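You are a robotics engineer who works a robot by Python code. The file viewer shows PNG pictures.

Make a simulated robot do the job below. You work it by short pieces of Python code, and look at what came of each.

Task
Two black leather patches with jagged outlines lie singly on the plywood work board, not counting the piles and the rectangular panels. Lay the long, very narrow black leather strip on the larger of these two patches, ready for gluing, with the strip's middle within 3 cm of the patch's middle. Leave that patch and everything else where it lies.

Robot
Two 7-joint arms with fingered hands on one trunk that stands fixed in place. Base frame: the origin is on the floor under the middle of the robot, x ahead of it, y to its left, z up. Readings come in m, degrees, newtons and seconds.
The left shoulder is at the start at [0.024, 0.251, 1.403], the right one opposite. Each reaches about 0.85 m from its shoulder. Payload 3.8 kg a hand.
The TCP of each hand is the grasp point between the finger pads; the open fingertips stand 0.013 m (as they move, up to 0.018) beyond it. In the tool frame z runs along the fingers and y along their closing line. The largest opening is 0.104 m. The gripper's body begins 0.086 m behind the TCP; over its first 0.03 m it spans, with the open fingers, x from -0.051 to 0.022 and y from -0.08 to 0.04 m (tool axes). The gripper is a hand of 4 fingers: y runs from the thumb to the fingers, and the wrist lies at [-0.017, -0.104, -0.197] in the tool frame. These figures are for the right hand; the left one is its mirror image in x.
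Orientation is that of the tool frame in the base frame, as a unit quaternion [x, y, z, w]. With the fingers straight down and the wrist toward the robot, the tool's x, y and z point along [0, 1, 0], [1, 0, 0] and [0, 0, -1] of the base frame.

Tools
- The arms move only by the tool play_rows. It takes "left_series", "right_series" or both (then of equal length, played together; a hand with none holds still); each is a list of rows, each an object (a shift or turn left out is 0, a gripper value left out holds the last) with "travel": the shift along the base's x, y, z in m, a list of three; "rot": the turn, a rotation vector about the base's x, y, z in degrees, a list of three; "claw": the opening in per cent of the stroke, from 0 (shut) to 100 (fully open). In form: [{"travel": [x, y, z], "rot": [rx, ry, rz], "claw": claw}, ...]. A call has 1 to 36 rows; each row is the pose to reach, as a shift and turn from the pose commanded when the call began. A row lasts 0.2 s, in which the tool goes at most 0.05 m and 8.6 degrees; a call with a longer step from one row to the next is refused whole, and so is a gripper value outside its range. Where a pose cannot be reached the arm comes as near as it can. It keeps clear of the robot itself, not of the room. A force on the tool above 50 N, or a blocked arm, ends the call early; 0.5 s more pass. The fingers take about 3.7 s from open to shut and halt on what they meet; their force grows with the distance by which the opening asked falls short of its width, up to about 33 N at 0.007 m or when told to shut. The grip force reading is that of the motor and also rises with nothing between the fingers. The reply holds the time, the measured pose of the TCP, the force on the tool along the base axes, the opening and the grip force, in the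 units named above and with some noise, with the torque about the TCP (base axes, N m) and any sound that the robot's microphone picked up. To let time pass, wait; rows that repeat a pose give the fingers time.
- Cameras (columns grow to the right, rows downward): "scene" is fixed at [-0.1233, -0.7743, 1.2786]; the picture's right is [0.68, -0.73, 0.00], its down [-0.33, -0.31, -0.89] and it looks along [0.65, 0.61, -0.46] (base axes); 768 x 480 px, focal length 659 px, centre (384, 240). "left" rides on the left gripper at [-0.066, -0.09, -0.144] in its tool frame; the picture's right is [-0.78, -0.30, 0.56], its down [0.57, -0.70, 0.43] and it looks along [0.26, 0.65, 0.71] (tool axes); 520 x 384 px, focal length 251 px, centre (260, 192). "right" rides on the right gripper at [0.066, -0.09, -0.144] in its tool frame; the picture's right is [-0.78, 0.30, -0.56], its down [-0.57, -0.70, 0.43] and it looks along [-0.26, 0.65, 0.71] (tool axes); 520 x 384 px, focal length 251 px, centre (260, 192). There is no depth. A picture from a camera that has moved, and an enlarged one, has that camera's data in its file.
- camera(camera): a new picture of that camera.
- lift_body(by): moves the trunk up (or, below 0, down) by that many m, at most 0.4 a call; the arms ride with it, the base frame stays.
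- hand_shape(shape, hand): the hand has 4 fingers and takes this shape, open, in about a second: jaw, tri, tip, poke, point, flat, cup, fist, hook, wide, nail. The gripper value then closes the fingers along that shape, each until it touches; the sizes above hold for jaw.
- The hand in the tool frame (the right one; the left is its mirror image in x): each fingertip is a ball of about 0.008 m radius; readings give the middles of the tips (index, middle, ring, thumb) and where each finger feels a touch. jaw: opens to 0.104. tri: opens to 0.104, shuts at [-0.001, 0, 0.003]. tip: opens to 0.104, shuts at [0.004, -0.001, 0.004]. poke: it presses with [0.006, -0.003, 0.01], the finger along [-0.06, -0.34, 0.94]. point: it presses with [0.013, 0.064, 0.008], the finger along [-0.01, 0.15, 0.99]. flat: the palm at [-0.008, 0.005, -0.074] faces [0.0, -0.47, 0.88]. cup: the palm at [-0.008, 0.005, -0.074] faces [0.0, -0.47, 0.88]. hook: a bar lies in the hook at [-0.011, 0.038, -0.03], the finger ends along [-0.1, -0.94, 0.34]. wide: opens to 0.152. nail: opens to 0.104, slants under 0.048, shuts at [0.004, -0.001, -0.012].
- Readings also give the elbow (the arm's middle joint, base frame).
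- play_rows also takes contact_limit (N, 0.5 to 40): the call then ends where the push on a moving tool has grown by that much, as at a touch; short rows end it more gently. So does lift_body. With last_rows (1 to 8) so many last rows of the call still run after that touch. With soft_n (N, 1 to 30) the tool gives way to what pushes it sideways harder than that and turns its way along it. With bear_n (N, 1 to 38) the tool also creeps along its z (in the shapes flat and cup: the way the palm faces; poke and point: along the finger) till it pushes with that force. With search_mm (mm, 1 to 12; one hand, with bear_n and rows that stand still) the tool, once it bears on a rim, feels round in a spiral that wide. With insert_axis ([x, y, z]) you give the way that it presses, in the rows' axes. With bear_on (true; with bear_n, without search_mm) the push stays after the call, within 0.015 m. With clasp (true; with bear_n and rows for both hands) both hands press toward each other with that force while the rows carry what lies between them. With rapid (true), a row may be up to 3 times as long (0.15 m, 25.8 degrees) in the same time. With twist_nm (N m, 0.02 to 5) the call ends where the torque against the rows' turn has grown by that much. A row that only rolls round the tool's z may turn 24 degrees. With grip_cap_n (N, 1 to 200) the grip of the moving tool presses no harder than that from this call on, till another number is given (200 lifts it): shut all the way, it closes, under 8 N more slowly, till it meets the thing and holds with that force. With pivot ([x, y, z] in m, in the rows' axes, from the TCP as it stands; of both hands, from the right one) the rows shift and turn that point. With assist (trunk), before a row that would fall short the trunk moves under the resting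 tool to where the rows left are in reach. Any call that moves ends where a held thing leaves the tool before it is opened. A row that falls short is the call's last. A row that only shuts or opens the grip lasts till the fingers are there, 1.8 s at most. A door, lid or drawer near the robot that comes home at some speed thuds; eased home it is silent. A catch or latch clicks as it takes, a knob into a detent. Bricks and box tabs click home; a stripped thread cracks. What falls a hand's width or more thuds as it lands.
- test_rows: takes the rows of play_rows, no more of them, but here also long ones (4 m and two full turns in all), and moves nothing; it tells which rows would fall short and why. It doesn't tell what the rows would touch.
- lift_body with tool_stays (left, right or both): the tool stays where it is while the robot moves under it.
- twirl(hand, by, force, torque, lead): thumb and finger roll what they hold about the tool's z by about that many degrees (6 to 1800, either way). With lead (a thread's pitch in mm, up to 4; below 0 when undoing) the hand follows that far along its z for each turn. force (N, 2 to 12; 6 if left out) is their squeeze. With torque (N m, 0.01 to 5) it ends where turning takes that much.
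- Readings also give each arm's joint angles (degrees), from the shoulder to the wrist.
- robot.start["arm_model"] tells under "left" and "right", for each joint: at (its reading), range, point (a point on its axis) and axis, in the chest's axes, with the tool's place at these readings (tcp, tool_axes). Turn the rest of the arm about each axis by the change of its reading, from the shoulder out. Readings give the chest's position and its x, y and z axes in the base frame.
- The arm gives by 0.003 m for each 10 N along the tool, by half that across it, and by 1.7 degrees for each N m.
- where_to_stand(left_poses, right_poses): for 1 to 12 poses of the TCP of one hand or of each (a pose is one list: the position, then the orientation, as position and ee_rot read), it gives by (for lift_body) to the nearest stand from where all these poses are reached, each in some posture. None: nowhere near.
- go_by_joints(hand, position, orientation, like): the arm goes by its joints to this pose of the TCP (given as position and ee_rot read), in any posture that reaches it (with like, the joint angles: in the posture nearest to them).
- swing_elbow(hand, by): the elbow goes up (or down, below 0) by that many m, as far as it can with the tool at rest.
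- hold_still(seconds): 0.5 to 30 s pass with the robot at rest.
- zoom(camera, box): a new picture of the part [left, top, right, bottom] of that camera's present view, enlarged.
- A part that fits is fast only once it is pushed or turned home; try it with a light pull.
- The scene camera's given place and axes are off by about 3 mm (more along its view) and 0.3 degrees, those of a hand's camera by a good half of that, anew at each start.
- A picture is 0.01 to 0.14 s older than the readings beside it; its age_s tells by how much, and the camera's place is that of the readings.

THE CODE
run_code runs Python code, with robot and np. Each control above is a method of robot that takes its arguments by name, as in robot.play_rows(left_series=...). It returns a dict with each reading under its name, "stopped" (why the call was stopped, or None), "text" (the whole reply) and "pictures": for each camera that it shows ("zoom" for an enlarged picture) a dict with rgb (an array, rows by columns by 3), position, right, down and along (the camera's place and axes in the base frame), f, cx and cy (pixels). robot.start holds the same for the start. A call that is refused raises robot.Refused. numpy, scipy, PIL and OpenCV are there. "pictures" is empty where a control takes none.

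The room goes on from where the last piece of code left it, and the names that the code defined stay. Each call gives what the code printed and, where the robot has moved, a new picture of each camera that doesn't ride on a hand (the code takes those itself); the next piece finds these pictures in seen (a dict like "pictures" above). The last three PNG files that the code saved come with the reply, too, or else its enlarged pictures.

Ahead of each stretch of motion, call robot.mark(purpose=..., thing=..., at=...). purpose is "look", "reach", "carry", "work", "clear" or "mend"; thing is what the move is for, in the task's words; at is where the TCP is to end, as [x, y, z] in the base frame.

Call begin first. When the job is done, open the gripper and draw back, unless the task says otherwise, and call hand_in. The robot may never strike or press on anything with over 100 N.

Request:
begin()

```text
The code runs in /workdir/runs/start0.
clock: 0.0
left_position: [0.299, -0.0153, 0.9334]
left_ee_rot: [0.707, 0.707, 0.0, -0.001]
left_force: [0.0, -0.4, 0.4]
left_torque: [-0.01, 0.0, -0.02]
left_width: 0.1037
left_grip_force: 0.0
left_shape: jaw
left_fingertips: [[-0.0122, 0.0591, 0.0028], [0.0107, 0.0606, 0.0045], [0.0353, 0.0601, 0.0001], [-0.0005, -0.0596, 0.0012]]
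left_joint angles: [2.8, 6.6, -60.1, 110.1, -26.8, -86.4, 58.2]
left_elbow: [0.0499, 0.2613, 1.0807]
right_position: [0.3153, -0.4331, 0.9839]
right_ee_rot: [0.707, 0.708, -0.001, -0.001]
right_force: [0.3, 0.1, 0.1]
right_torque: [0.05, -0.02, 0.02]
right_width: 0.1038
right_grip_force: 0.0
right_shape: jaw
right_fingertips: [[0.0121, 0.0599, 0.0034], [-0.011, 0.06, 0.0031], [-0.0352, 0.0591, -0.0002], [0.0002, -0.0604, 0.0009]]
right_joint angles: [-42.2, 57.2, 15.3, 123.0, 35.0, -44.7, 28.6]
right_elbow: [-0.0668, -0.527, 1.2595]
trunk travel left (down, up): [-0.553, 0.203]
chest position: [0.0049, -0.0024, 1.402]
chest axes: [[0.9999, 0.0002, -0.0128], [-0.0002, 1.0, 0.0014], [0.0128, -0.0014, 0.9999]]
at 0 s; pictures: scene
```

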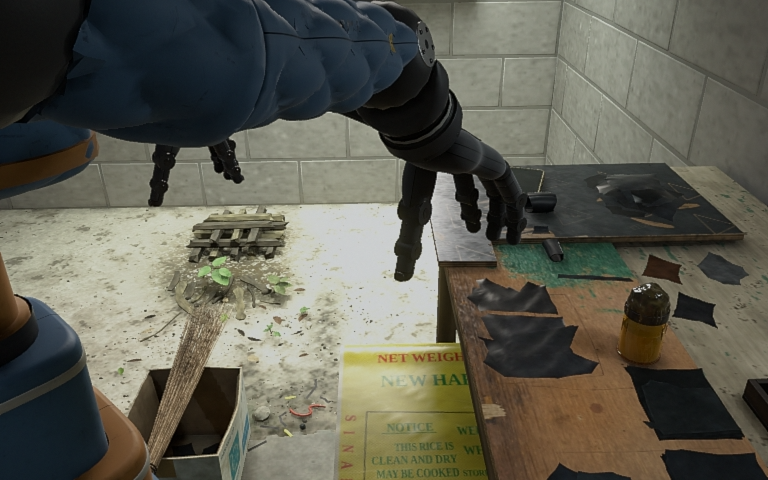

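```python
from PIL import Image
def save(p,n,scale=1):
    im=Image.fromarray(p['rgb'].astype(np.uint8))
    if scale!=1: im=im.resize((int(im.width*scale),int(im.height*scale)),Image.LANCZOS)
    im.save(n)
def info(p):
    return {k:(np.round(v,4).tolist() if not isinstance(v,str) else v) for k,v in p.items() if k!='rgb'}
print(robot.start.keys())
S0=robot.start['pictures']['scene'];print(info(S0))
r=robot.camera(camera='right');R0=r['pictures']['right'];print(info(R0));save(R0,'r0.png',2)
r=robot.camera(camera='left');L0=r['pictures']['left'];print(info(L0));save(L0,'l0.png',2)
r=robot.zoom(camera='scene',box=[420,200,768,480]);Z0=r['pictures']['zoom'];print(info(Z0),Z0['rgb'].shape);save(Z0,'z0.png',1.5)
```

```text
dict_keys(['stopped', 'text', 'clock', 'left_position', 'left_ee_rot', 'left_force', 'left_torque', 'left_width', 'left_grip_force', 'left_shape', 'left_fingertips', 'left_joint angles', 'left_elbow', 'right_position', 'right_ee_rot', 'right_force', 'right_torque', 'right_width', 'right_grip_force', 'right_shape', 'right_fingertips', 'right_joint angles', 'right_elbow', 'trunk travel left (down, up)', 'chest position', 'chest axes', 'pictures', 'arm_model'])
{'position': [-0.1233, -0.7743, 1.2786], 'right': [0.6823, -0.7311, 0.0], 'down': [-0.3343, -0.312, -0.8893], 'along': [0.6502, 0.6068, -0.4572], 'f': 659.4, 'cx': 384.0, 'cy': 240.0, 'age_s': 0.128}
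{'position': [0.2249, -0.3679, 1.1266], 'right': [0.2989, -0.776, 0.5555], 'down': [-0.7004, -0.5738, -0.4246], 'along': [0.6482, -0.2621, -0.7149], 'f': 251.2, 'cx': 260.0, 'cy': 192.0, 'age_s': 0.137}
{'position': [0.21, -0.0797, 1.0771], 'right': [-0.2964, -0.7754, -0.5576], 'down': [-0.7022, 0.5727, -0.4231], 'along': [0.6474, 0.2662, -0.7142], 'f': 251.2, 'cx': 260.0, 'cy': 192.0, 'age_s': 0.124}
{'position': [-0.1233, -0.7743, 1.2786], 'right': [0.6823, -0.7311, 0.0], 'down': [-0.3343, -0.312, -0.8893], 'along': [0.6502, 0.6068, -0.4572], 'f': 1130.4, 'cx': 109.7, 'cy': 68.6, 'age_s': 0.128} (480, 768, 3)
at 0 s; pictures: r0.png, l0.png, z0.png
```

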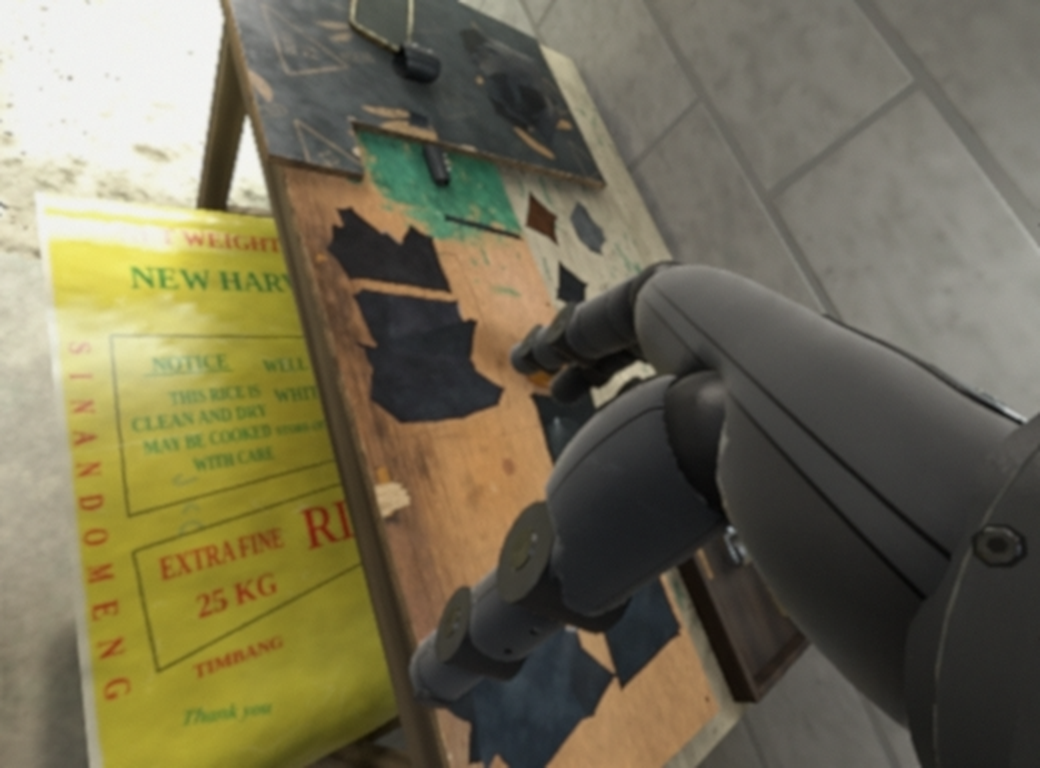

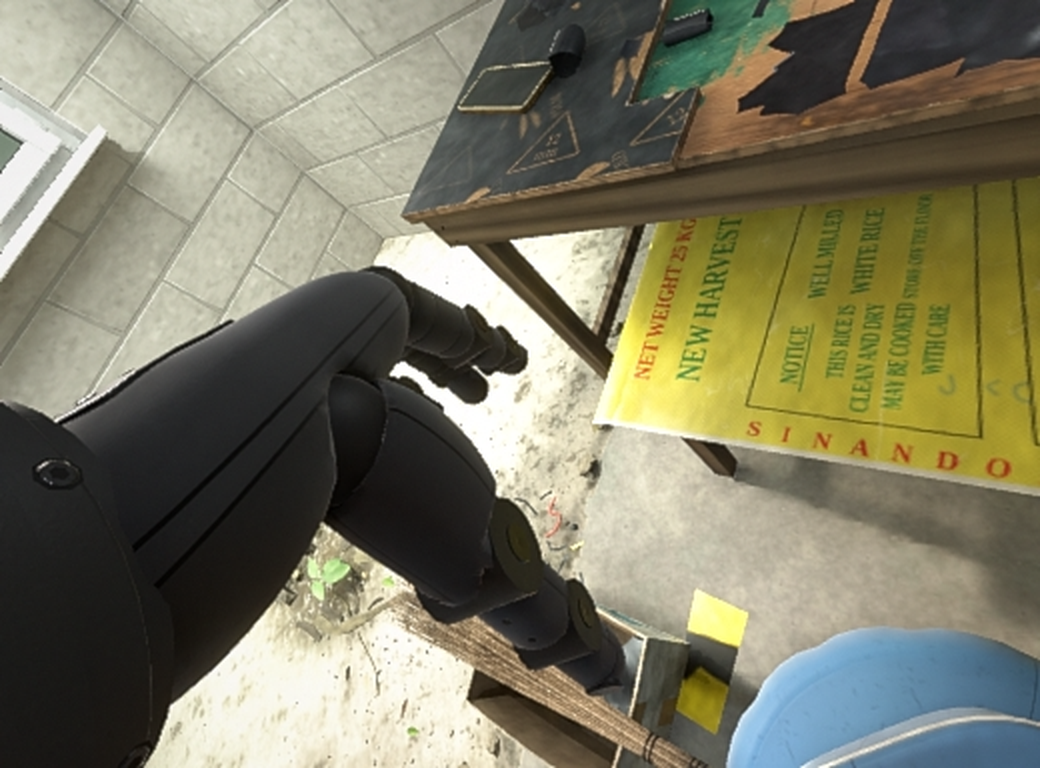

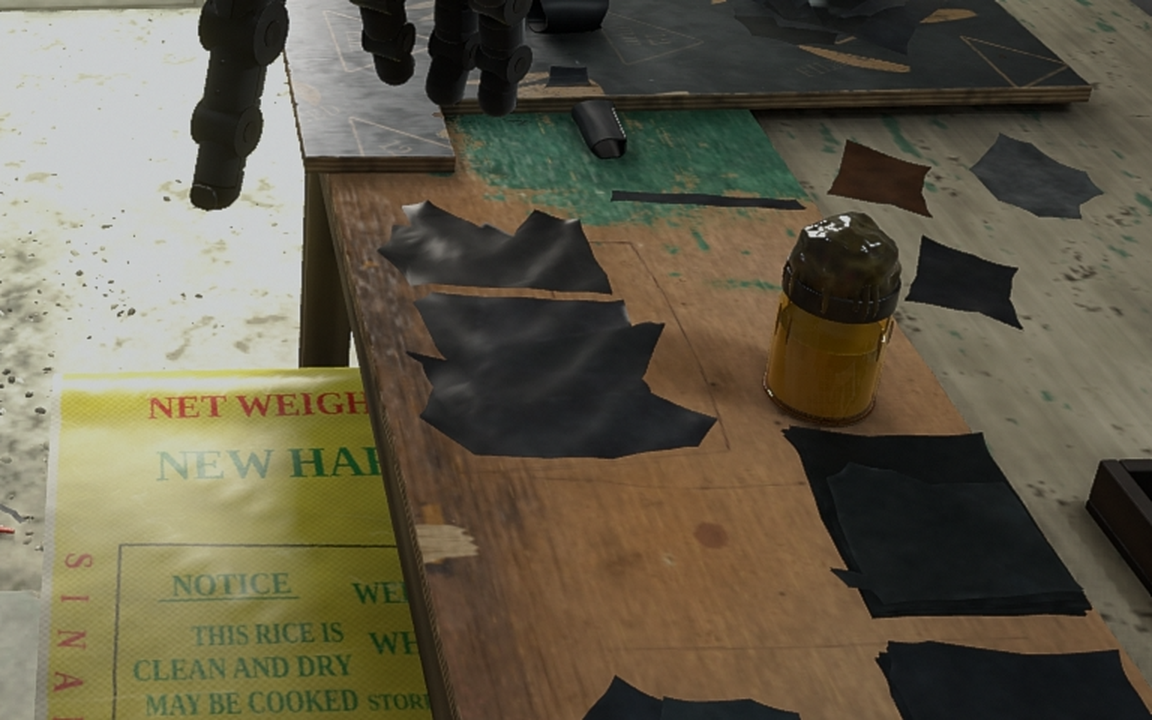

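```python
r=robot.zoom(camera='scene',box=[530,235,658,315]);Z1=r['pictures']['zoom'];print(info(Z1),Z1['rgb'].shape);save(Z1,'z1.png',1.5)
r=robot.zoom(camera='right',box=[190,60,310,150]);Z2=r['pictures']['zoom'];print(info(Z2),Z2['rgb'].shape);save(Z2,'z2.png',2)
r=robot.zoom(camera='scene',box=[440,260,680,410]);Z3=r['pictures']['zoom'];print(info(Z3),Z3['rgb'].shape);save(Z3,'z3.png',1.5)
```

```text
{'position': [-0.1233, -0.7743, 1.2786], 'right': [0.6823, -0.7311, 0.0], 'down': [-0.3343, -0.312, -0.8893], 'along': [0.6502, 0.6068, -0.4572], 'f': 3956.4, 'cx': -876.0, 'cy': 30.0, 'age_s': 0.128} (480, 768, 3)
{'position': [0.2249, -0.3679, 1.1266], 'right': [0.2989, -0.776, 0.5555], 'down': [-0.7004, -0.5738, -0.4246], 'along': [0.6482, -0.2621, -0.7149], 'f': 1071.6, 'cx': 302.7, 'cy': 563.2, 'age_s': 0.137} (384, 520, 3)
{'position': [-0.1233, -0.7743, 1.2786], 'right': [0.6823, -0.7311, 0.0], 'down': [-0.3343, -0.312, -0.8893], 'along': [0.6502, 0.6068, -0.4572], 'f': 2110.1, 'cx': -179.2, 'cy': -64.0, 'age_s': 0.128} (480, 768, 3)
at 0 s; pictures: z1.png, z2.png, z3.png
```

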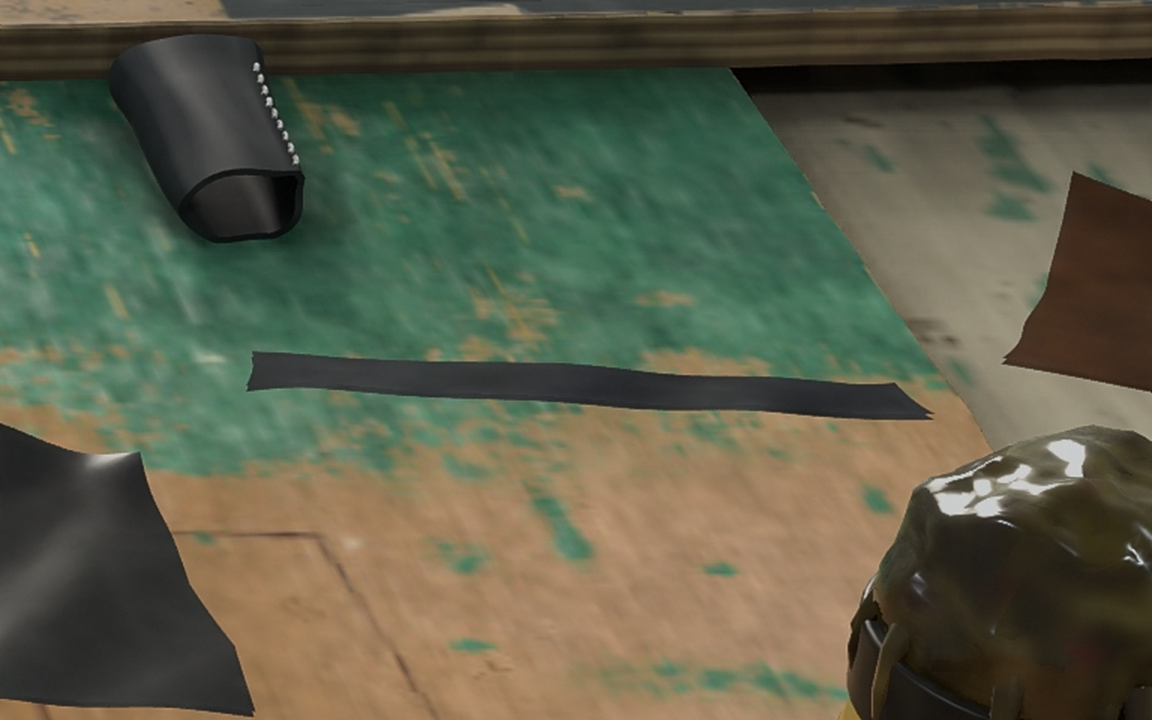

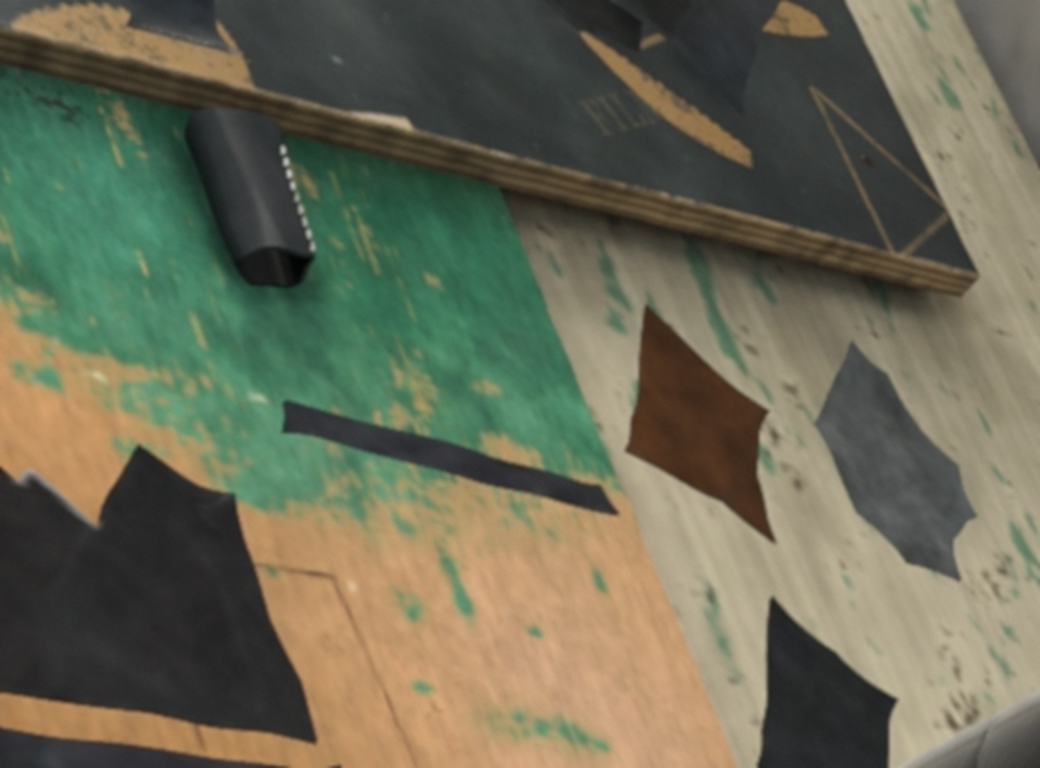

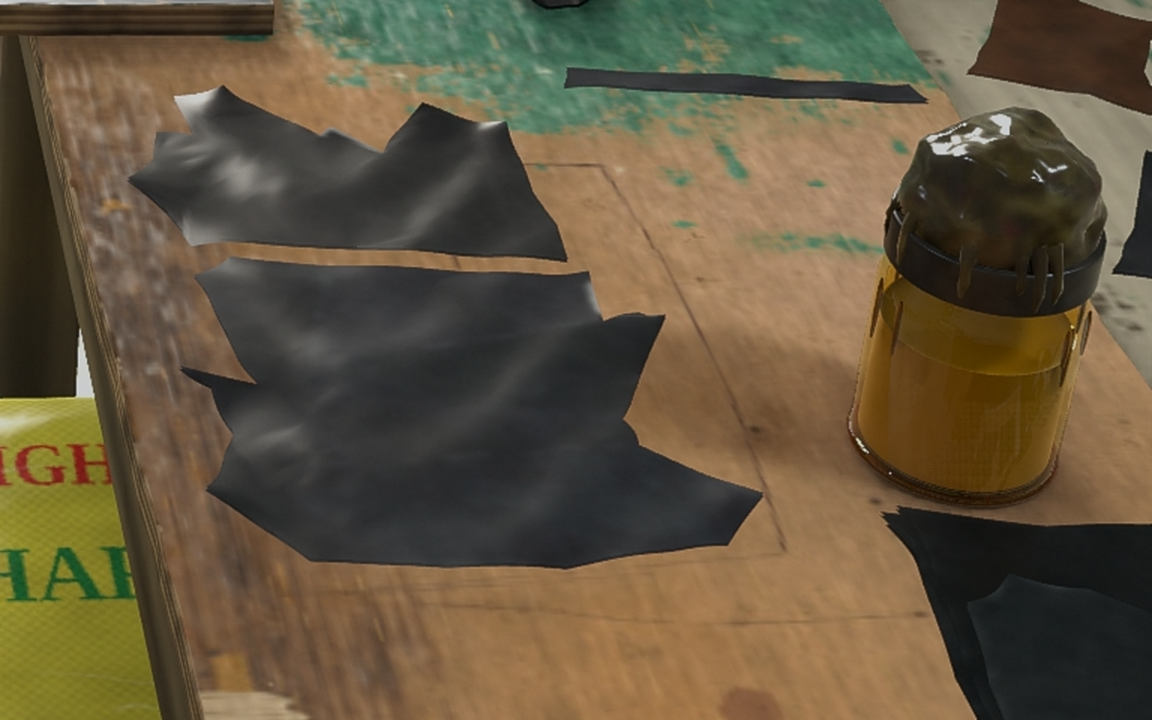

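```python
def ray(p,u,v):
    d=np.array(p['right'])*(u-p['cx'])/p['f']+np.array(p['down'])*(v-p['cy'])/p['f']+np.array(p['along'])
    return np.array(p['position']),d/np.linalg.norm(d)
def tri(*rays):
    A=np.zeros((3,3));b=np.zeros(3)
    for o,d in rays:
        M=np.eye(3)-np.outer(d,d);A+=M;b+=M@o
    x=np.linalg.solve(A,b)
    e=[np.linalg.norm((np.eye(3)-np.outer(d,d))@(x-o)) for o,d in rays]
    return x,e
def onz(p,u,v,z):
    o,d=ray(p,u,v);return o+d*(z-o[2])/d[2]
def proj(p,x):
    d=np.array(x)-np.array(p['position']);a=d@np.array(p['along'])
    return np.array([p['cx']+p['f']*(d@np.array(p['right']))/a,p['cy']+p['f']*(d@np.array(p['down']))/a])
prs=[((253,352),(286,401)),((247,390),(283,432)),((896,383),(601,486)),((933,417),(618,514)),((1073,172),(647,305)),((1003,363),(626,451)),((320,535),(333,575)),((720,570),(535,631)),((470,646),(423,687)),((254,715),(316,742)),((877,498),(599,579)),((207,358),(257,397))]
for a,b in prs:
    x,e=tri(ray(Z1,a[0]/1.5,a[1]/1.5),ray(Z2,b[0]/2,b[1]/2));print(a,x.round(4),np.round(e,4))
r=robot.zoom(camera='left',box=[320,0,520,110]);Z4=r['pictures']['zoom'];print(info(Z4),Z4['rgb'].shape);save(Z4,'z4.png',2)
r=robot.zoom(camera='right',box=[140,95,310,220]);Z5=r['pictures']['zoom'];print(info(Z5),Z5['rgb'].shape);save(Z5,'z5.png',2)
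print(robot.start['arm_model'])
```

```text
(253, 352) [ 0.7533 -0.3406  0.7262] [0.0088 0.0088]
(247, 390) [ 0.7434 -0.3453  0.7245] [0.0087 0.0087]
(896, 383) [ 0.8248 -0.4315  0.7247] [0.0089 0.0089]
(933, 417) [ 0.82   -0.441   0.7237] [0.0087 0.0087]
(1073, 172) [ 0.9487 -0.4139  0.7121] [0.009 0.009]
(1003, 363) [ 0.8694 -0.4346  0.7112] [0.0087 0.0087]
(320, 535) [ 0.7071 -0.3801  0.725 ] [0.0087 0.0087]
(720, 570) [ 0.7439 -0.4368  0.7252] [0.0084 0.0084]
(470, 646) [ 0.6906 -0.4175  0.7269] [0.0083 0.0083]
(254, 715) [ 0.6461 -0.4016  0.7278] [0.0084 0.0084]
(877, 498) [ 0.7857 -0.446   0.7243] [0.0086 0.0086]
(207, 358) [ 0.7492 -0.3337  0.724 ] [0.0088 0.0088]
{'position': [0.21, -0.0797, 1.0771], 'right': [-0.2964, -0.7754, -0.5576], 'down': [-0.7022, 0.5727, -0.4231], 'along': [0.6474, 0.2662, -0.7142], 'f': 653.0, 'cx': -156.0, 'cy': 499.2, 'age_s': 0.124} (384, 520, 3)
{'position': [0.2249, -0.3679, 1.1266], 'right': [0.2989, -0.776, 0.5555], 'down': [-0.7004, -0.5738, -0.4246], 'along': [0.6482, -0.2621, -0.7149], 'f': 768.3, 'cx': 367.1, 'cy': 297.5, 'age_s': 0.137} (384, 520, 3)
{'left': {'at': [2.75, 6.57, -60.13, 110.14, -26.78, -86.35, 58.23], 'range': [[-66.0, 170.0], [-23.0, 147.0], [-147.0, 147.0], [2.0, 144.0], [-164.0, 164.0], [-115.0, 115.0], [-172.0, 172.0]], 'point': [[0.0186, 0.1836, 0.0005], [0.0186, 0.2527, 0.0004], [0.0233, 0.2636, -0.0955], [0.0491, 0.2636, -0.3217], [0.0989, 0.1772, -0.324], [0.1909, 0.0057, -0.2688], [0.2246, 0.0056, -0.3123]], 'axis': [[0.0, -1.0, 0.0014], [0.9988, 0.0001, 0.0491], [-0.0487, -0.113, 0.9924], [-0.8634, -0.4948, -0.0988], [-0.4547, 0.8478, -0.2728], [-0.6723, -0.5276, -0.5193], [-0.6119, 0.0013, 0.7909]], 'slides': [False, False, False, False, False, False, False], 'tcp': [0.2979, -0.0115, -0.464], 'tool_axes':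 [[-0.0002, 1.0, -0.0018], [0.9999, 0.0003, 0.0127], [0.0127, -0.0018, -0.9999]]}, 'right': {'at': [-42.17, 57.16, 15.31, 123.0, 34.99, -44.66, 28.58], 'range': [[-66.0, 170.0], [-23.0, 147.0], [-147.0, 147.0], [2.0, 144.0], [-164.0, 164.0], [-115.0, 115.0], [-172.0, 172.0]], 'point': [[0.0186, -0.1796, 0.0011], [0.0186, -0.2486, 0.0012], [-0.0166, -0.33, -0.0376], [-0.0731, -0.524, -0.1424], [0.0197, -0.515, -0.1778], [0.2065, -0.4468, -0.2154], [0.2401, -0.4468, -0.2589]], 'axis': [[0.0, -1.0, 0.0014], [-0.7419, 0.001, 0.6706], [-0.3636, -0.8408, -0.4011], [0.3475, -0.5219, 0.779], [0.9229, 0.3373, -0.1857], [0.3797, -0.8769, 0.2947], [0.6118, -0.0009, -0.791]], 'slides': [False, False, False, False, False, False, False], 'tcp': [0.3134, -0.4303, -0.4106], 'tool_axes': [[-0.0015, 1.0, -0.0023], [0.9999, 0.0015, 0.0126], [0.0126, -0.0023, -0.9999]]}}
at 0 s; pictures: z4.png, z5.png
```

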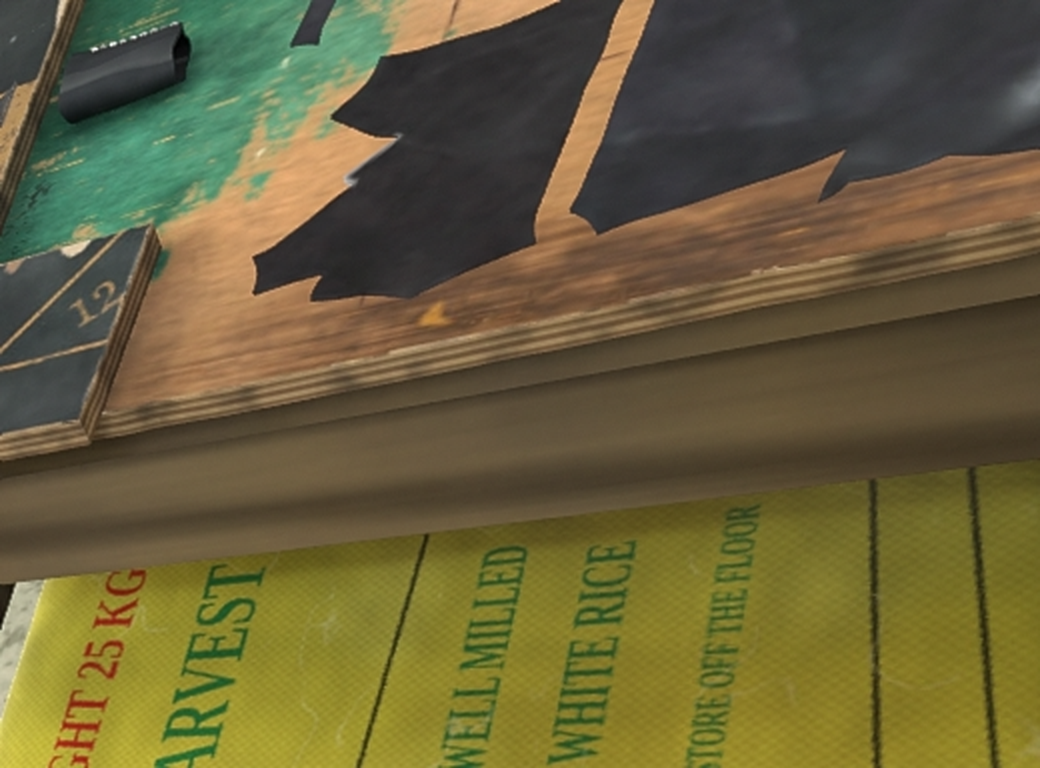

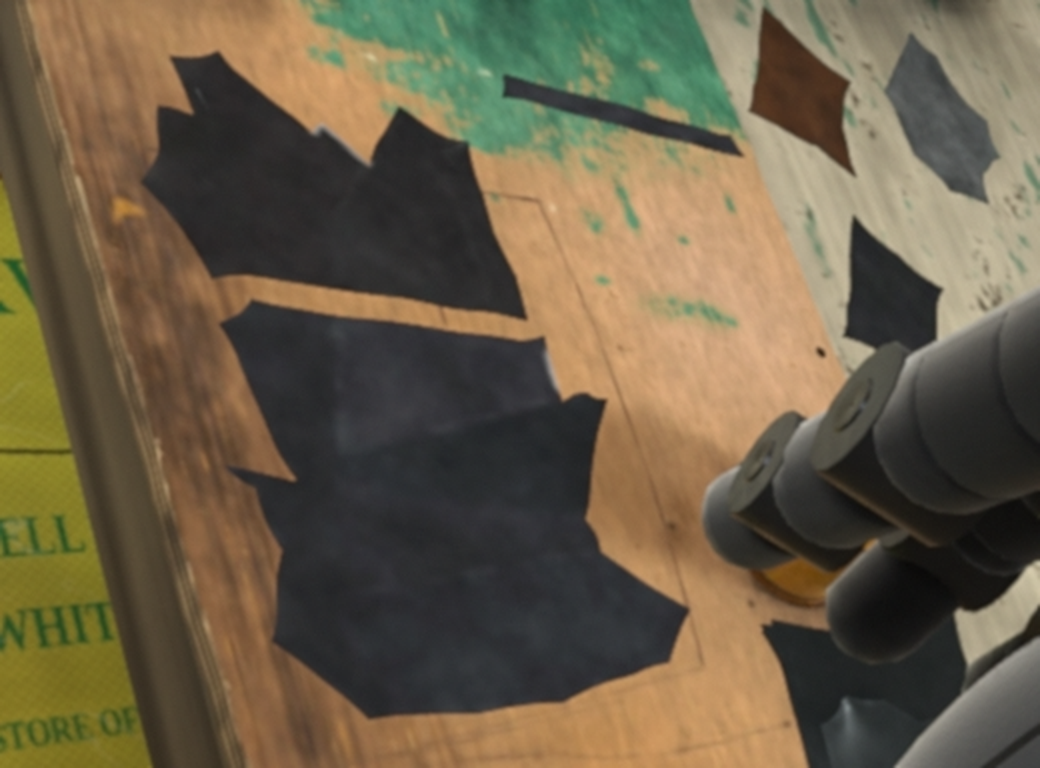

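```python
l=[(254,257),(253,294),(311,301),(410,298),(535,244),(381,57),(331,117),(571,210),(598,234),(819,201),(432,316),(291,45),(319,44)]
rr=[(218,52),(171,57),(159,107),(142,181),(215,277),(468,142),(401,108),(253,301),(221,323),(228,467),(125,209),(505,75),(503,96)]
s=[(222,86),(174,97),(157,132),(129,179),(191,246),(507,122),(423,103),(231,257),(195,276),(181,369),(113,205),(567,68),(565,86)]
np.set_printoptions(suppress=True,linewidth=200,precision=4)
for a,b,c in zip(l,rr,s):
    A=ray(Z4,a[0]/2,a[1]/2);B=ray(Z5,b[0]/2,b[1]/2);C=ray(Z3,c[0]/1.5,c[1]/1.5)
    o=[]
    for q in [(A,B),(A,C),(B,C)]:
        x,e=tri(*q);o+=[x,round(e[0]*2,4)]
    print(*o)
```

```text
[ 0.6354 -0.2639  0.7422] 0.0051 [ 0.6546 -0.2702  0.7363] 0.0093 [ 0.6552 -0.2642  0.7315] 0.0183
[ 0.6226 -0.2547  0.7396] 0.0052 [ 0.6411 -0.2604  0.7339] 0.0093 [ 0.6398 -0.2554  0.7307] 0.0183
[ 0.6022 -0.2632  0.7382] 0.0048 [ 0.6194 -0.269   0.7332] 0.01 [ 0.6168 -0.2649  0.7314] 0.0183
[ 0.5685 -0.2768  0.7423] 0.0048 [ 0.5847 -0.283   0.7372] 0.0098 [ 0.5818 -0.2791  0.7358] 0.0181
[ 0.558  -0.3106  0.7379] 0.0045 [ 0.5719 -0.3168  0.7337] 0.0089 [ 0.5694 -0.3134  0.7323] 0.0163
[ 0.6794 -0.344   0.7418] 0.0053 [ 0.6991 -0.3524  0.7365] 0.009 [ 0.7029 -0.3463  0.7294] 0.0179
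[ 0.6719 -0.3188  0.741 ] 0.0051 [ 0.6904 -0.3258  0.7366] 0.0094 [ 0.6922 -0.3204  0.731 ] 0.0178
[ 0.5593 -0.3237  0.7383] 0.0052 [ 0.5737 -0.3303  0.7345] 0.0094 [ 0.5704 -0.3271  0.7334] 0.0175
[ 0.5448 -0.3208  0.7377] 0.0048 [ 0.5588 -0.3275  0.7337] 0.0095 [ 0.5556 -0.3242  0.7328] 0.0172
[ 0.4997 -0.3489  0.7413] 0.0052 [ 0.512  -0.3557  0.7378] 0.0089 [ 0.5078 -0.3531  0.7379] 0.0166
[ 0.56   -0.2779  0.7376] 0.0057 [ 0.5758 -0.284   0.7325] 0.009 [ 0.5715 -0.2807  0.7319] 0.018
[ 0.7276 -0.3389  0.7387] 0.0053 [ 0.7482 -0.3468  0.7338] 0.009 [ 0.7535 -0.3406  0.726 ] 0.0176
[ 0.7166 -0.3433  0.7385] 0.0047 [ 0.7379 -0.3519  0.7329] 0.0096 [ 0.7442 -0.3451  0.7246] 0.0179
at 0 s; pictures: none, as the robot has not moved
```

```python
from scipy.optimize import least_squares
from scipy.spatial.transform import Rotation as Rot
def adj(p,c):
    q=dict(p);R=Rot.from_rotvec(c[3:]).as_matrix()
    B=np.array([p['right'],p['down'],p['along']]).T
    q['position']=np.array(p['position'])+B@c[:3]
    B2=B@R
    q['right'],q['down'],q['along']=B2.T
    return q
obs=[]  # (list of (cam,pic,u,v)), dz sigma
for a,b,c in zip(l,rr,s):
    obs.append(([(1,Z4,a[0]/2,a[1]/2),(2,Z5,b[0]/2,b[1]/2),(0,Z3,c[0]/1.5,c[1]/1.5)],0.002,0.003))
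obs[10]=(obs[10][0],0,0.0005)
for i,(a,b) in enumerate(prs):
    if i in(4,5):continue
    obs.append(([(0,Z1,a[0]/1.5,a[1]/1.5),(2,Z2,b[0]/2,b[1]/2)],0.001 if i in(0,1,2,3,9) else 0,0.001 if i in(0,1,2,3,9) else 0.0003))
for c,b,fl in [((785,553),(703,665),1),((754,429),(672,525),1),((875,501),(751,603),1),((762,493),(689,609),0),((729,544),(668,661),0),((311,560),(370,717),0),((207,490),(273,639),0),((665,315),(606,400),0),((588,271),(545,337),0)]:
    obs.append(([(0,Z3,c[0]/1.5,c[1]/1.5),(2,Z5,b[0]/2,b[1]/2)],0 if fl else 0.002,0.0003 if fl else 0.003))
def BA(obs,zfix=None):
    X0=np.array([tri(*[ray(p,u,v) for _,p,u,v in o[0]])[0] for o in obs])
    sig=np.array([[.003,.003,.005]+[np.radians(.3)]*3,[.002,.002,.003]+[np.radians(.2)]*3,[.002,.002,.003]+[np.radians(.2)]*3])
    def f(x):
        C=x[:18].reshape(3,6);z=x[18];X=x[19:].reshape(-1,3)
        r=list((C/sig).ravel())
        if zfix: r.append((z-zfix)/0.0005)
        for o,P in zip(obs,X):
            for k,p,u,v in o[0]:
                r+=list((proj(adj(p,C[k]),P)-[u,v])/p['f']/(0.0005 if k==0 else 0.0012))
            r.append((P[2]-z-o[1])/o[2])
        return np.array(r)
    so=least_squares(f,np.r_[np.zeros(18),0.735,X0.ravel()],x_scale=0.003)
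    cov=np.linalg.inv(so.jac.T@so.jac)
    print('cost',so.cost,len(so.fun),'z',so.x[18],np.sqrt(cov[18,18]))
    C=so.x[:18].reshape(3,6);print(C/sig)
    return C,so.x[18],so.x[19:].reshape(-1,3)
C,zb,X=BA(obs)
z1=adj(Z1,C[0]);z3=adj(Z3,C[0])
sc=np.array([onz(z1,a[0]/1.5,a[1]/1.5,zb+.001) for a,b in prs[:4]]);print(sc,sc.mean(0))
d=sc[2:].mean(0)-sc[:2].mean(0);print(np.linalg.norm(d),np.degrees(np.arctan2(d[1],d[0])))
big=[(231,257),(400,266),(588,271),(603,319),(640,312),(665,315),(624,418),(638,444),(762,493),(729,544),(650,552),(570,568),(311,560),(207,490),(233,433),(212,388),(181,369),(257,383),(195,276)]
small=[(222,86),(315,135),(332,128),(382,152),(423,103),(470,120),(507,122),(535,195),(567,261),(400,250),(230,241),(191,246),(129,179),(152,162),(157,132),(192,132),(174,97)]
def poly(P):
    x,y=P[:,0],P[:,1];c=x*np.roll(y,-1)-np.roll(x,-1)*y;A=c.sum()/2
    return abs(A),np.array([((x+np.roll(x,-1))*c).sum(),((y+np.roll(y,-1))*c).sum()])/6/A
PB=np.array([onz(z3,u/1.5,v/1.5,zb+.002) for u,v in big]);PS=np.array([onz(z3,u/1.5,v/1.5,zb+.002) for u,v in small])
print(poly(PB),poly(PS),(PB.min(0)+PB.max(0))/2);print(PB)
jb=onz(z3,955/1.5,440/1.5,zb);print('jar',jb,onz(z3,850/1.5,425/1.5,zb),onz(z3,1060/1.5,455/1.5,zb))
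for h in(.08,.1,.12,.14):print(h,proj(z3,jb+[0,0,h])*1.5)
```

```text
cost 13.27019115964566 204 z 0.734755405131209 0.003432662317079766
[[-0.5209  0.6087  0.3585 -0.6179 -1.9435  0.3505]
 [ 0.1746  0.4475 -0.2893 -0.1505  0.1346  0.1358]
 [ 0.7702 -0.6209  0.2434  0.2946  1.2904  0.711 ]]
[[ 0.7346 -0.341   0.7358]
 [ 0.7221 -0.3471  0.7358]
 [ 0.8024 -0.43    0.7358]
 [ 0.7957 -0.44    0.7358]] [ 0.7637 -0.3895  0.7358]
0.11518822570705503 -52.136840033776075
(np.float64(0.016978366827706037), array([ 0.5422, -0.4137])) (np.float64(0.009125302880531427), array([ 0.6226, -0.3264])) [ 0.545  -0.4133  0.7368]
[[ 0.5631 -0.326   0.7368]
 [ 0.5939 -0.3662  0.7368]
 [ 0.6301 -0.4091  0.7368]
 [ 0.6108 -0.4252  0.7368]
 [ 0.6214 -0.4314  0.7368]
 [ 0.6251 -0.4375  0.7368]
 [ 0.5718 -0.4542  0.7368]
 [ 0.5637 -0.463   0.7368]
 [ 0.5671 -0.4985  0.7368]
 [ 0.5411 -0.5025  0.7368]
 [ 0.5238 -0.4889  0.7368]
 [ 0.5036 -0.4768  0.7368]
 [ 0.4599 -0.4253  0.7368]
 [ 0.4654 -0.3877  0.7368]
 [ 0.4912 -0.3779  0.7368]
 [ 0.5044 -0.3612  0.7368]
 [ 0.5059 -0.3493  0.7368]
 [ 0.5152 -0.3692  0.7368]
 [ 0.5473 -0.324   0.7368]]
jar [ 0.6281 -0.5255  0.7348] [ 0.6146 -0.501   0.7348] [ 0.6413 -0.5497  0.7348]
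0.08 [1006.3945  197.4542]
0.1 [1019.929   133.5672]
0.12 [1033.7642   68.2608]
0.14 [1047.9102    1.4871]
at 0 s; pictures: none, as the robot has not moved
```

```python
Rdown=Rot.from_matrix(np.array([[0,1,0],[1,0,0],[0,0,-1]]).T)
def ori(yaw): return Rot.from_euler('z',yaw,degrees=True)*Rdown
def pose(p,yaw): return list(map(float,p))+ori(yaw).as_quat().tolist()
g=[0.766,-0.392,0.752]
for poses in ([pose(g,38)],[pose(g,38),pose([0.766,-0.392,0.83],38),pose([0.542,-0.414,0.755],0),pose([0.542,-0.414,0.86],0)]):
    r=robot.where_to_stand(right_poses=poses);print(r['text'])
p0=np.array(robot.start['right_position'])
r=robot.test_rows(right_series=[{'travel':(np.array([0.75,-0.40,0.83])-p0).tolist(),'rot':[0,0,38]},{'travel':(np.array(g)-p0).tolist(),'rot':[0,0,38]}]);print(r['text'])
```

```text
by: -0.5
by: -0.5
right hand would fall short: row 1, 2 (row 1: the arm is stretched; short by 0.159 m and 13.0 degrees; the last pose is in reach with the trunk moved by -0.5 m; with assist the robot looks for a place from which the rows are in reach)
right fingertips at the last pose, as now bent (base frame): [[0.804, -0.345, 0.752], [0.819, -0.363, 0.751], [0.833, -0.382, 0.755], [0.717, -0.428, 0.754]]
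at 0 s; pictures: scene
```

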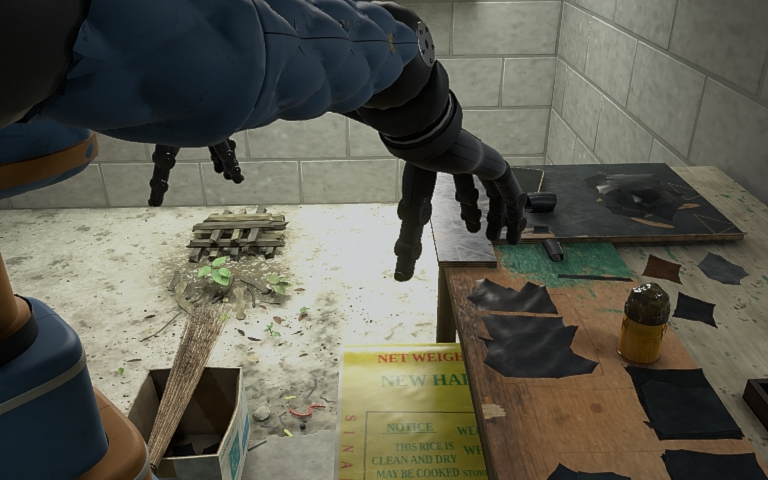

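```python
for x in (0.54,0.58,0.62,0.66,0.70,0.72,0.74,0.76,0.78,0.80,0.83):
    r=robot.where_to_stand(right_poses=[pose([x,-0.392,0.752],38)]);print(x,r['text'])
for lean in (10,20,30):
    R=Rot.from_euler('z',38,degrees=True)*Rot.from_euler('y',-lean,degrees=True)*Rdown
    r=robot.where_to_stand(right_poses=[g+R.as_quat().tolist()]);print('lean',lean,r['text'])
r=robot.where_to_stand(left_poses=[pose(g,38)]);print('left',r['text'])
r=robot.where_to_stand(left_poses=[pose(g,-142)]);print('left',r['text'])
s0=adj(S0,C[0]);l0=adj(L0,C[1]);r0=adj(R0,C[2])
print('sack corner',tri(ray(s0,340,345),ray(l0,595/2,423/2),ray(r0,35/2,194/2)))
print('box corner',tri(ray(s0,242,368),ray(l0,688/2,643/2)))
print('table corner',onz(s0,440,265,zb),onz(s0,485,478,zb))
```

```text
0.54 by: -0.3
0.58 by: -0.3
0.62 by: -0.4
0.66 by: -0.5
0.7 by: -0.5
0.72 by: -0.5
0.74 by: -0.5
0.76 by: -0.5
0.78 by: -0.5
0.8 by: None
0.83 by: None
lean 10 by: -0.5
lean 20 by: -0.5
lean 30 by: -0.5
left by: None
left by: None
sack corner (array([0.6198, 0.0666, 0.4519]), [np.float64(0.0003362541955451653), np.float64(0.001148526795733893), np.float64(0.0013802249744168142)])
box corner (array([0.3239, 0.0384, 0.5707]), [np.float64(0.03640138102654273), np.float64(0.036401381026542806)])
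table corner [ 0.6296 -0.1814  0.7348] [ 0.3097 -0.503   0.7348]
at 0 s; pictures: scene
```

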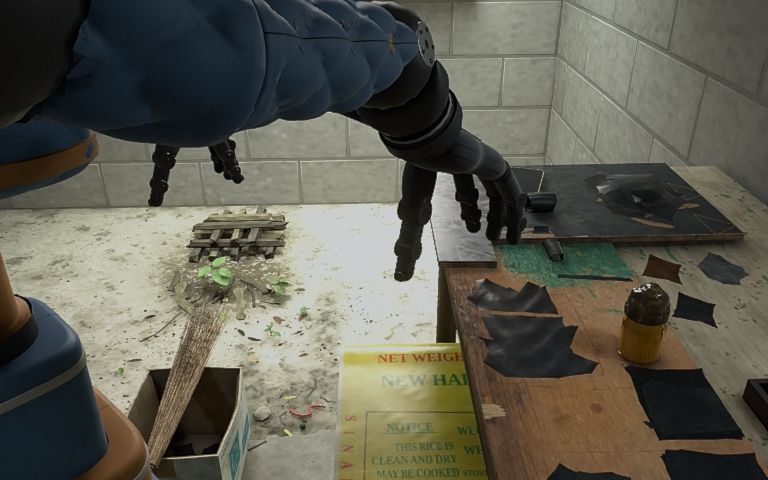

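```python
r=robot.zoom(camera='scene',box=[604,266,644,291]);A=r['pictures']['zoom'];save(A,'a.png',1.3)
r=robot.zoom(camera='scene',box=[550,264,590,289]);B=r['pictures']['zoom'];save(B,'b.png',1.3)
r=robot.test_rows(right_series=[{'travel':(np.array([0.59,-0.41,0.975])-p0).tolist(),'rot':[0,0,38]}]);print(r['text'])
```

```text
every row is in reach
right fingertips at the last pose, as now bent (base frame): [[0.628, -0.363, 0.975], [0.643, -0.381, 0.974], [0.657, -0.4, 0.978], [0.541, -0.446, 0.977]]
at 0 s; pictures: scene, a.png, b.png
```

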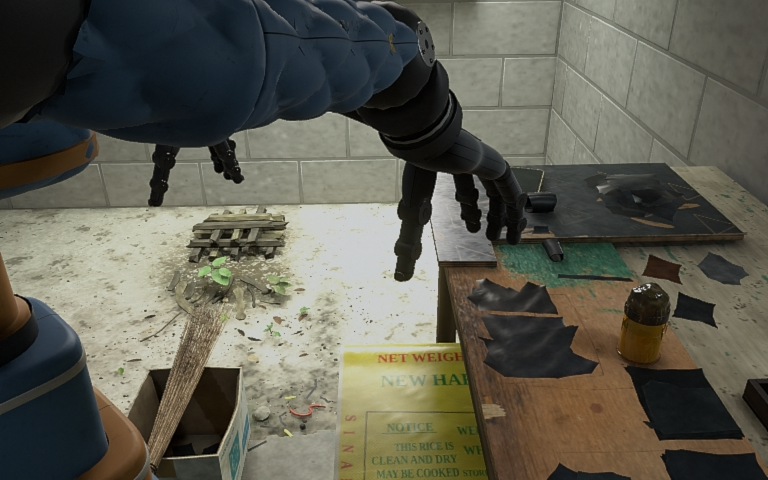

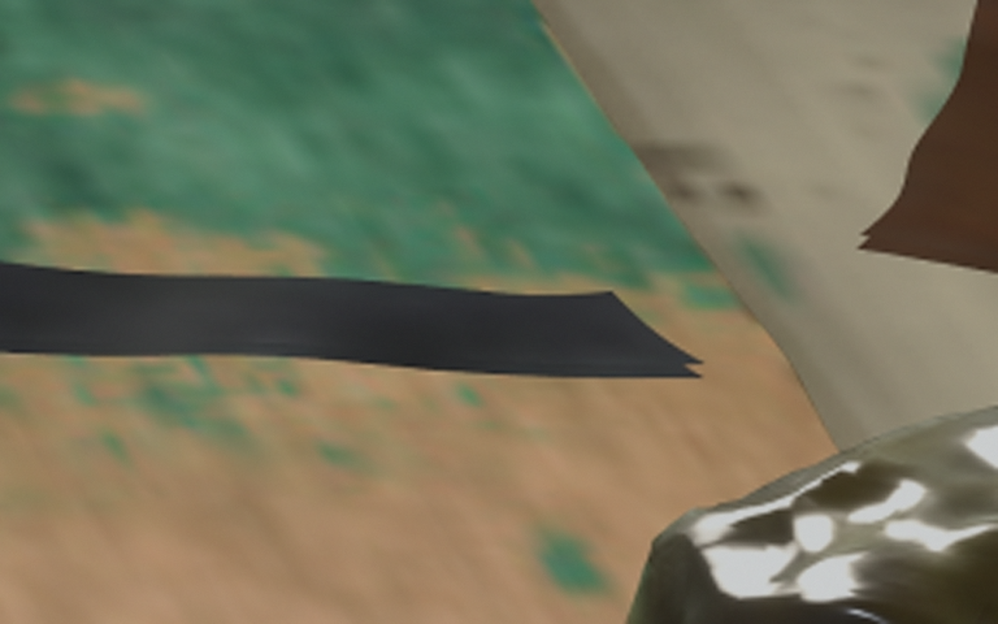

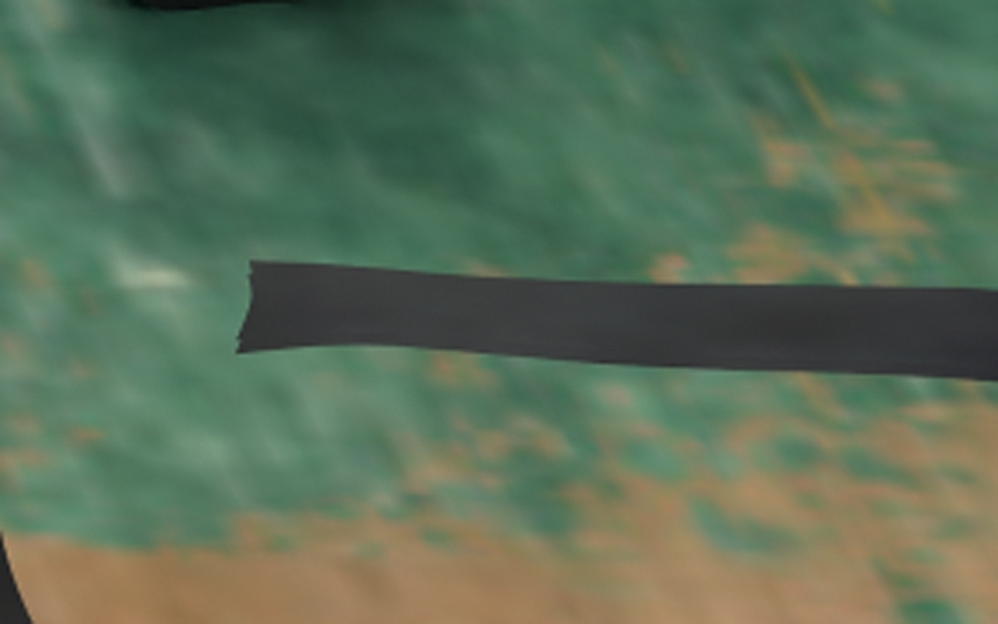

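```python
cmd={'p':p0.copy(),'yaw':0.0}
def show(r):
    for k in ('stopped','clock','right_position','right_ee_rot','right_force','right_torque','right_width','right_grip_force','right_fingertips','right_joint angles','right_elbow','left_position','left_elbow','chest position','chest axes','trunk travel left (down, up)'):
        if k in r: print(k,r[k])
def rows_to(p,yaw,n,claw=None,ease=True):
    d=np.array(p)-cmd['p'];dy=yaw-cmd['yaw'];out=[]
    for i in range(1,n+1):
        t=i/n;s_=(0.5-0.5*np.cos(np.pi*t)) if ease else t
        row={'travel':(d*s_).tolist(),'rot':[0,0,float(dy*s_)]}
        if claw is not None: row['claw']=claw
        out.append(row)
    return out
def go(p,yaw,n,claw=None,**kw):
    r=robot.play_rows(right_series=rows_to(p,yaw,n,claw),**kw)
    cmd['p']=np.array(p,float);cmd['yaw']=yaw
    return r
robot.mark(purpose='reach',thing='long narrow black leather strip',at=[0.764,-0.389,0.745])
r=robot.hand_shape(shape='nail',hand='right');print(r['right_fingertips'])
r=go([0.59,-0.41,0.975],38,13,claw=24);print(r['text'])
R1=robot.camera(camera='right')['pictures']['right'];save(R1,'r1.png',2)
```

```text
[[0.0123, 0.0581, 0.0024], [-0.0108, -0.0035, -0.0402], [-0.0306, -0.007, -0.0509], [0.0002, -0.0604, 0.0009]]
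clock: 4.5
left_position: [0.2992, -0.0156, 0.9333]
left_ee_rot: [0.707, 0.707, 0.0, -0.001]
left_force: [-0.3, -0.3, 0.8]
left_torque: [0.0, 0.0, 0.0]
left_width: 0.1037
left_grip_force: 0.1
left_shape: jaw
left_fingertips: [[-0.0122, 0.0591, 0.0028], [0.0107, 0.0606, 0.0045], [0.0353, 0.0601, 0.0001], [-0.0005, -0.0596, 0.0012]]
left_joint angles: [2.7, 6.5, -60.2, 110.2, -26.9, -86.5, 58.2]
left_elbow: [0.0498, 0.2601, 1.079]
right_position: [0.5892, -0.409, 0.9784]
right_ee_rot: [0.437, 0.899, 0.001, -0.001]
right_force: [0.8, -0.2, -0.1]
right_torque: [0.02, 0.02, 0.02]
right_width: 0.0244
right_grip_force: 0.1
right_shape: nail
right_fingertips: [[0.0093, 0.0189, -0.012], [-0.0107, -0.0039, -0.0457], [-0.0301, -0.0071, -0.0542], [0.0008, -0.021, -0.0132]]
right_joint angles: [43.9, 37.7, -30.5, 48.9, 76.6, -58.9, -53.5]
right_elbow: [0.2247, -0.4337, 1.2263]
right joints allow a turn about the tool's z of: [140.0, -20.0]
trunk travel left (down, up): [-0.553, 0.203]
chest position: [0.0074, -0.0019, 1.402]
chest axes: [[0.9999, 0.0001, -0.0139], [-0.0001, 1.0, 0.0013], [0.0139, -0.0013, 0.9999]]
at 5 s; pictures: scene, r1.png
```

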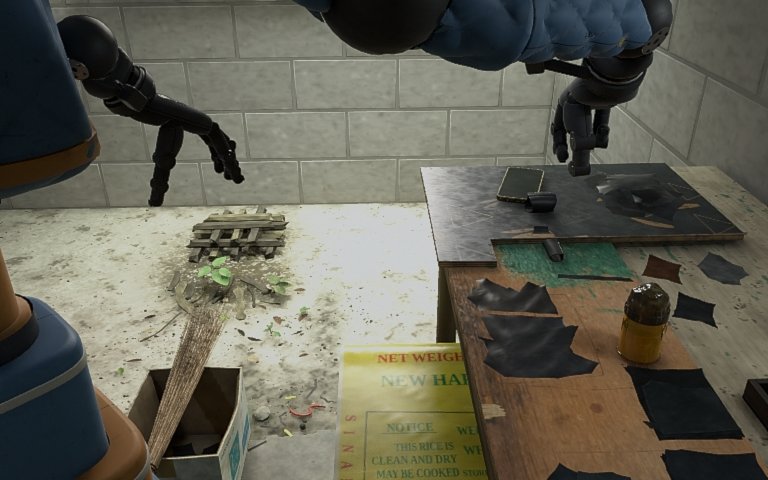

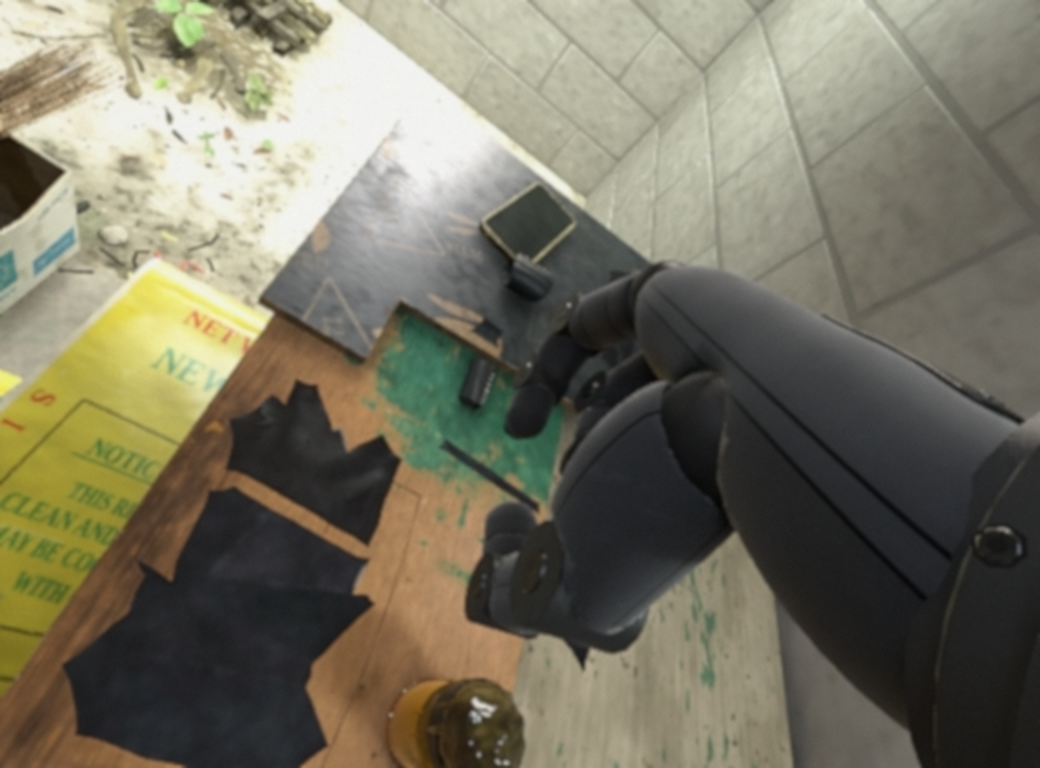

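```python
Z6=robot.zoom(camera='right',box=[170,195,290,285])['pictures']['zoom'];save(Z6,'z6.png',2)
r=robot.lift_body(by=-0.32,tool_stays='right');show(r)
```

```text
stopped None
clock 9.8
right_position [0.5884, -0.4099, 0.9785]
right_ee_rot [0.437, 0.899, 0.002, 0.0]
right_force [-0.8, 0.6, 0.3]
right_torque [0.01, -0.01, 0.01]
right_width 0.0244
right_grip_force 0.0
right_fingertips [[0.0093, 0.0189, -0.012], [-0.0107, -0.0039, -0.0457], [-0.0301, -0.0071, -0.0542], [0.0008, -0.021, -0.0132]]
right_joint angles [70.6, 56.1, -23.6, 86.3, 81.5, -92.7, -20.4]
right_elbow [0.2695, -0.5131, 1.0069]
left_position [0.2825, -0.0126, 0.5774]
left_elbow [0.0649, 0.2692, 0.7567]
chest position [0.0746, -0.0006, 1.0816]
chest axes [[0.9814, 0.0003, -0.1921], [0.0, 1.0, 0.0014], [0.1921, -0.0014, 0.9814]]
trunk travel left (down, up) [-0.233, 0.523]
at 10 s; pictures: scene, z6.png
```

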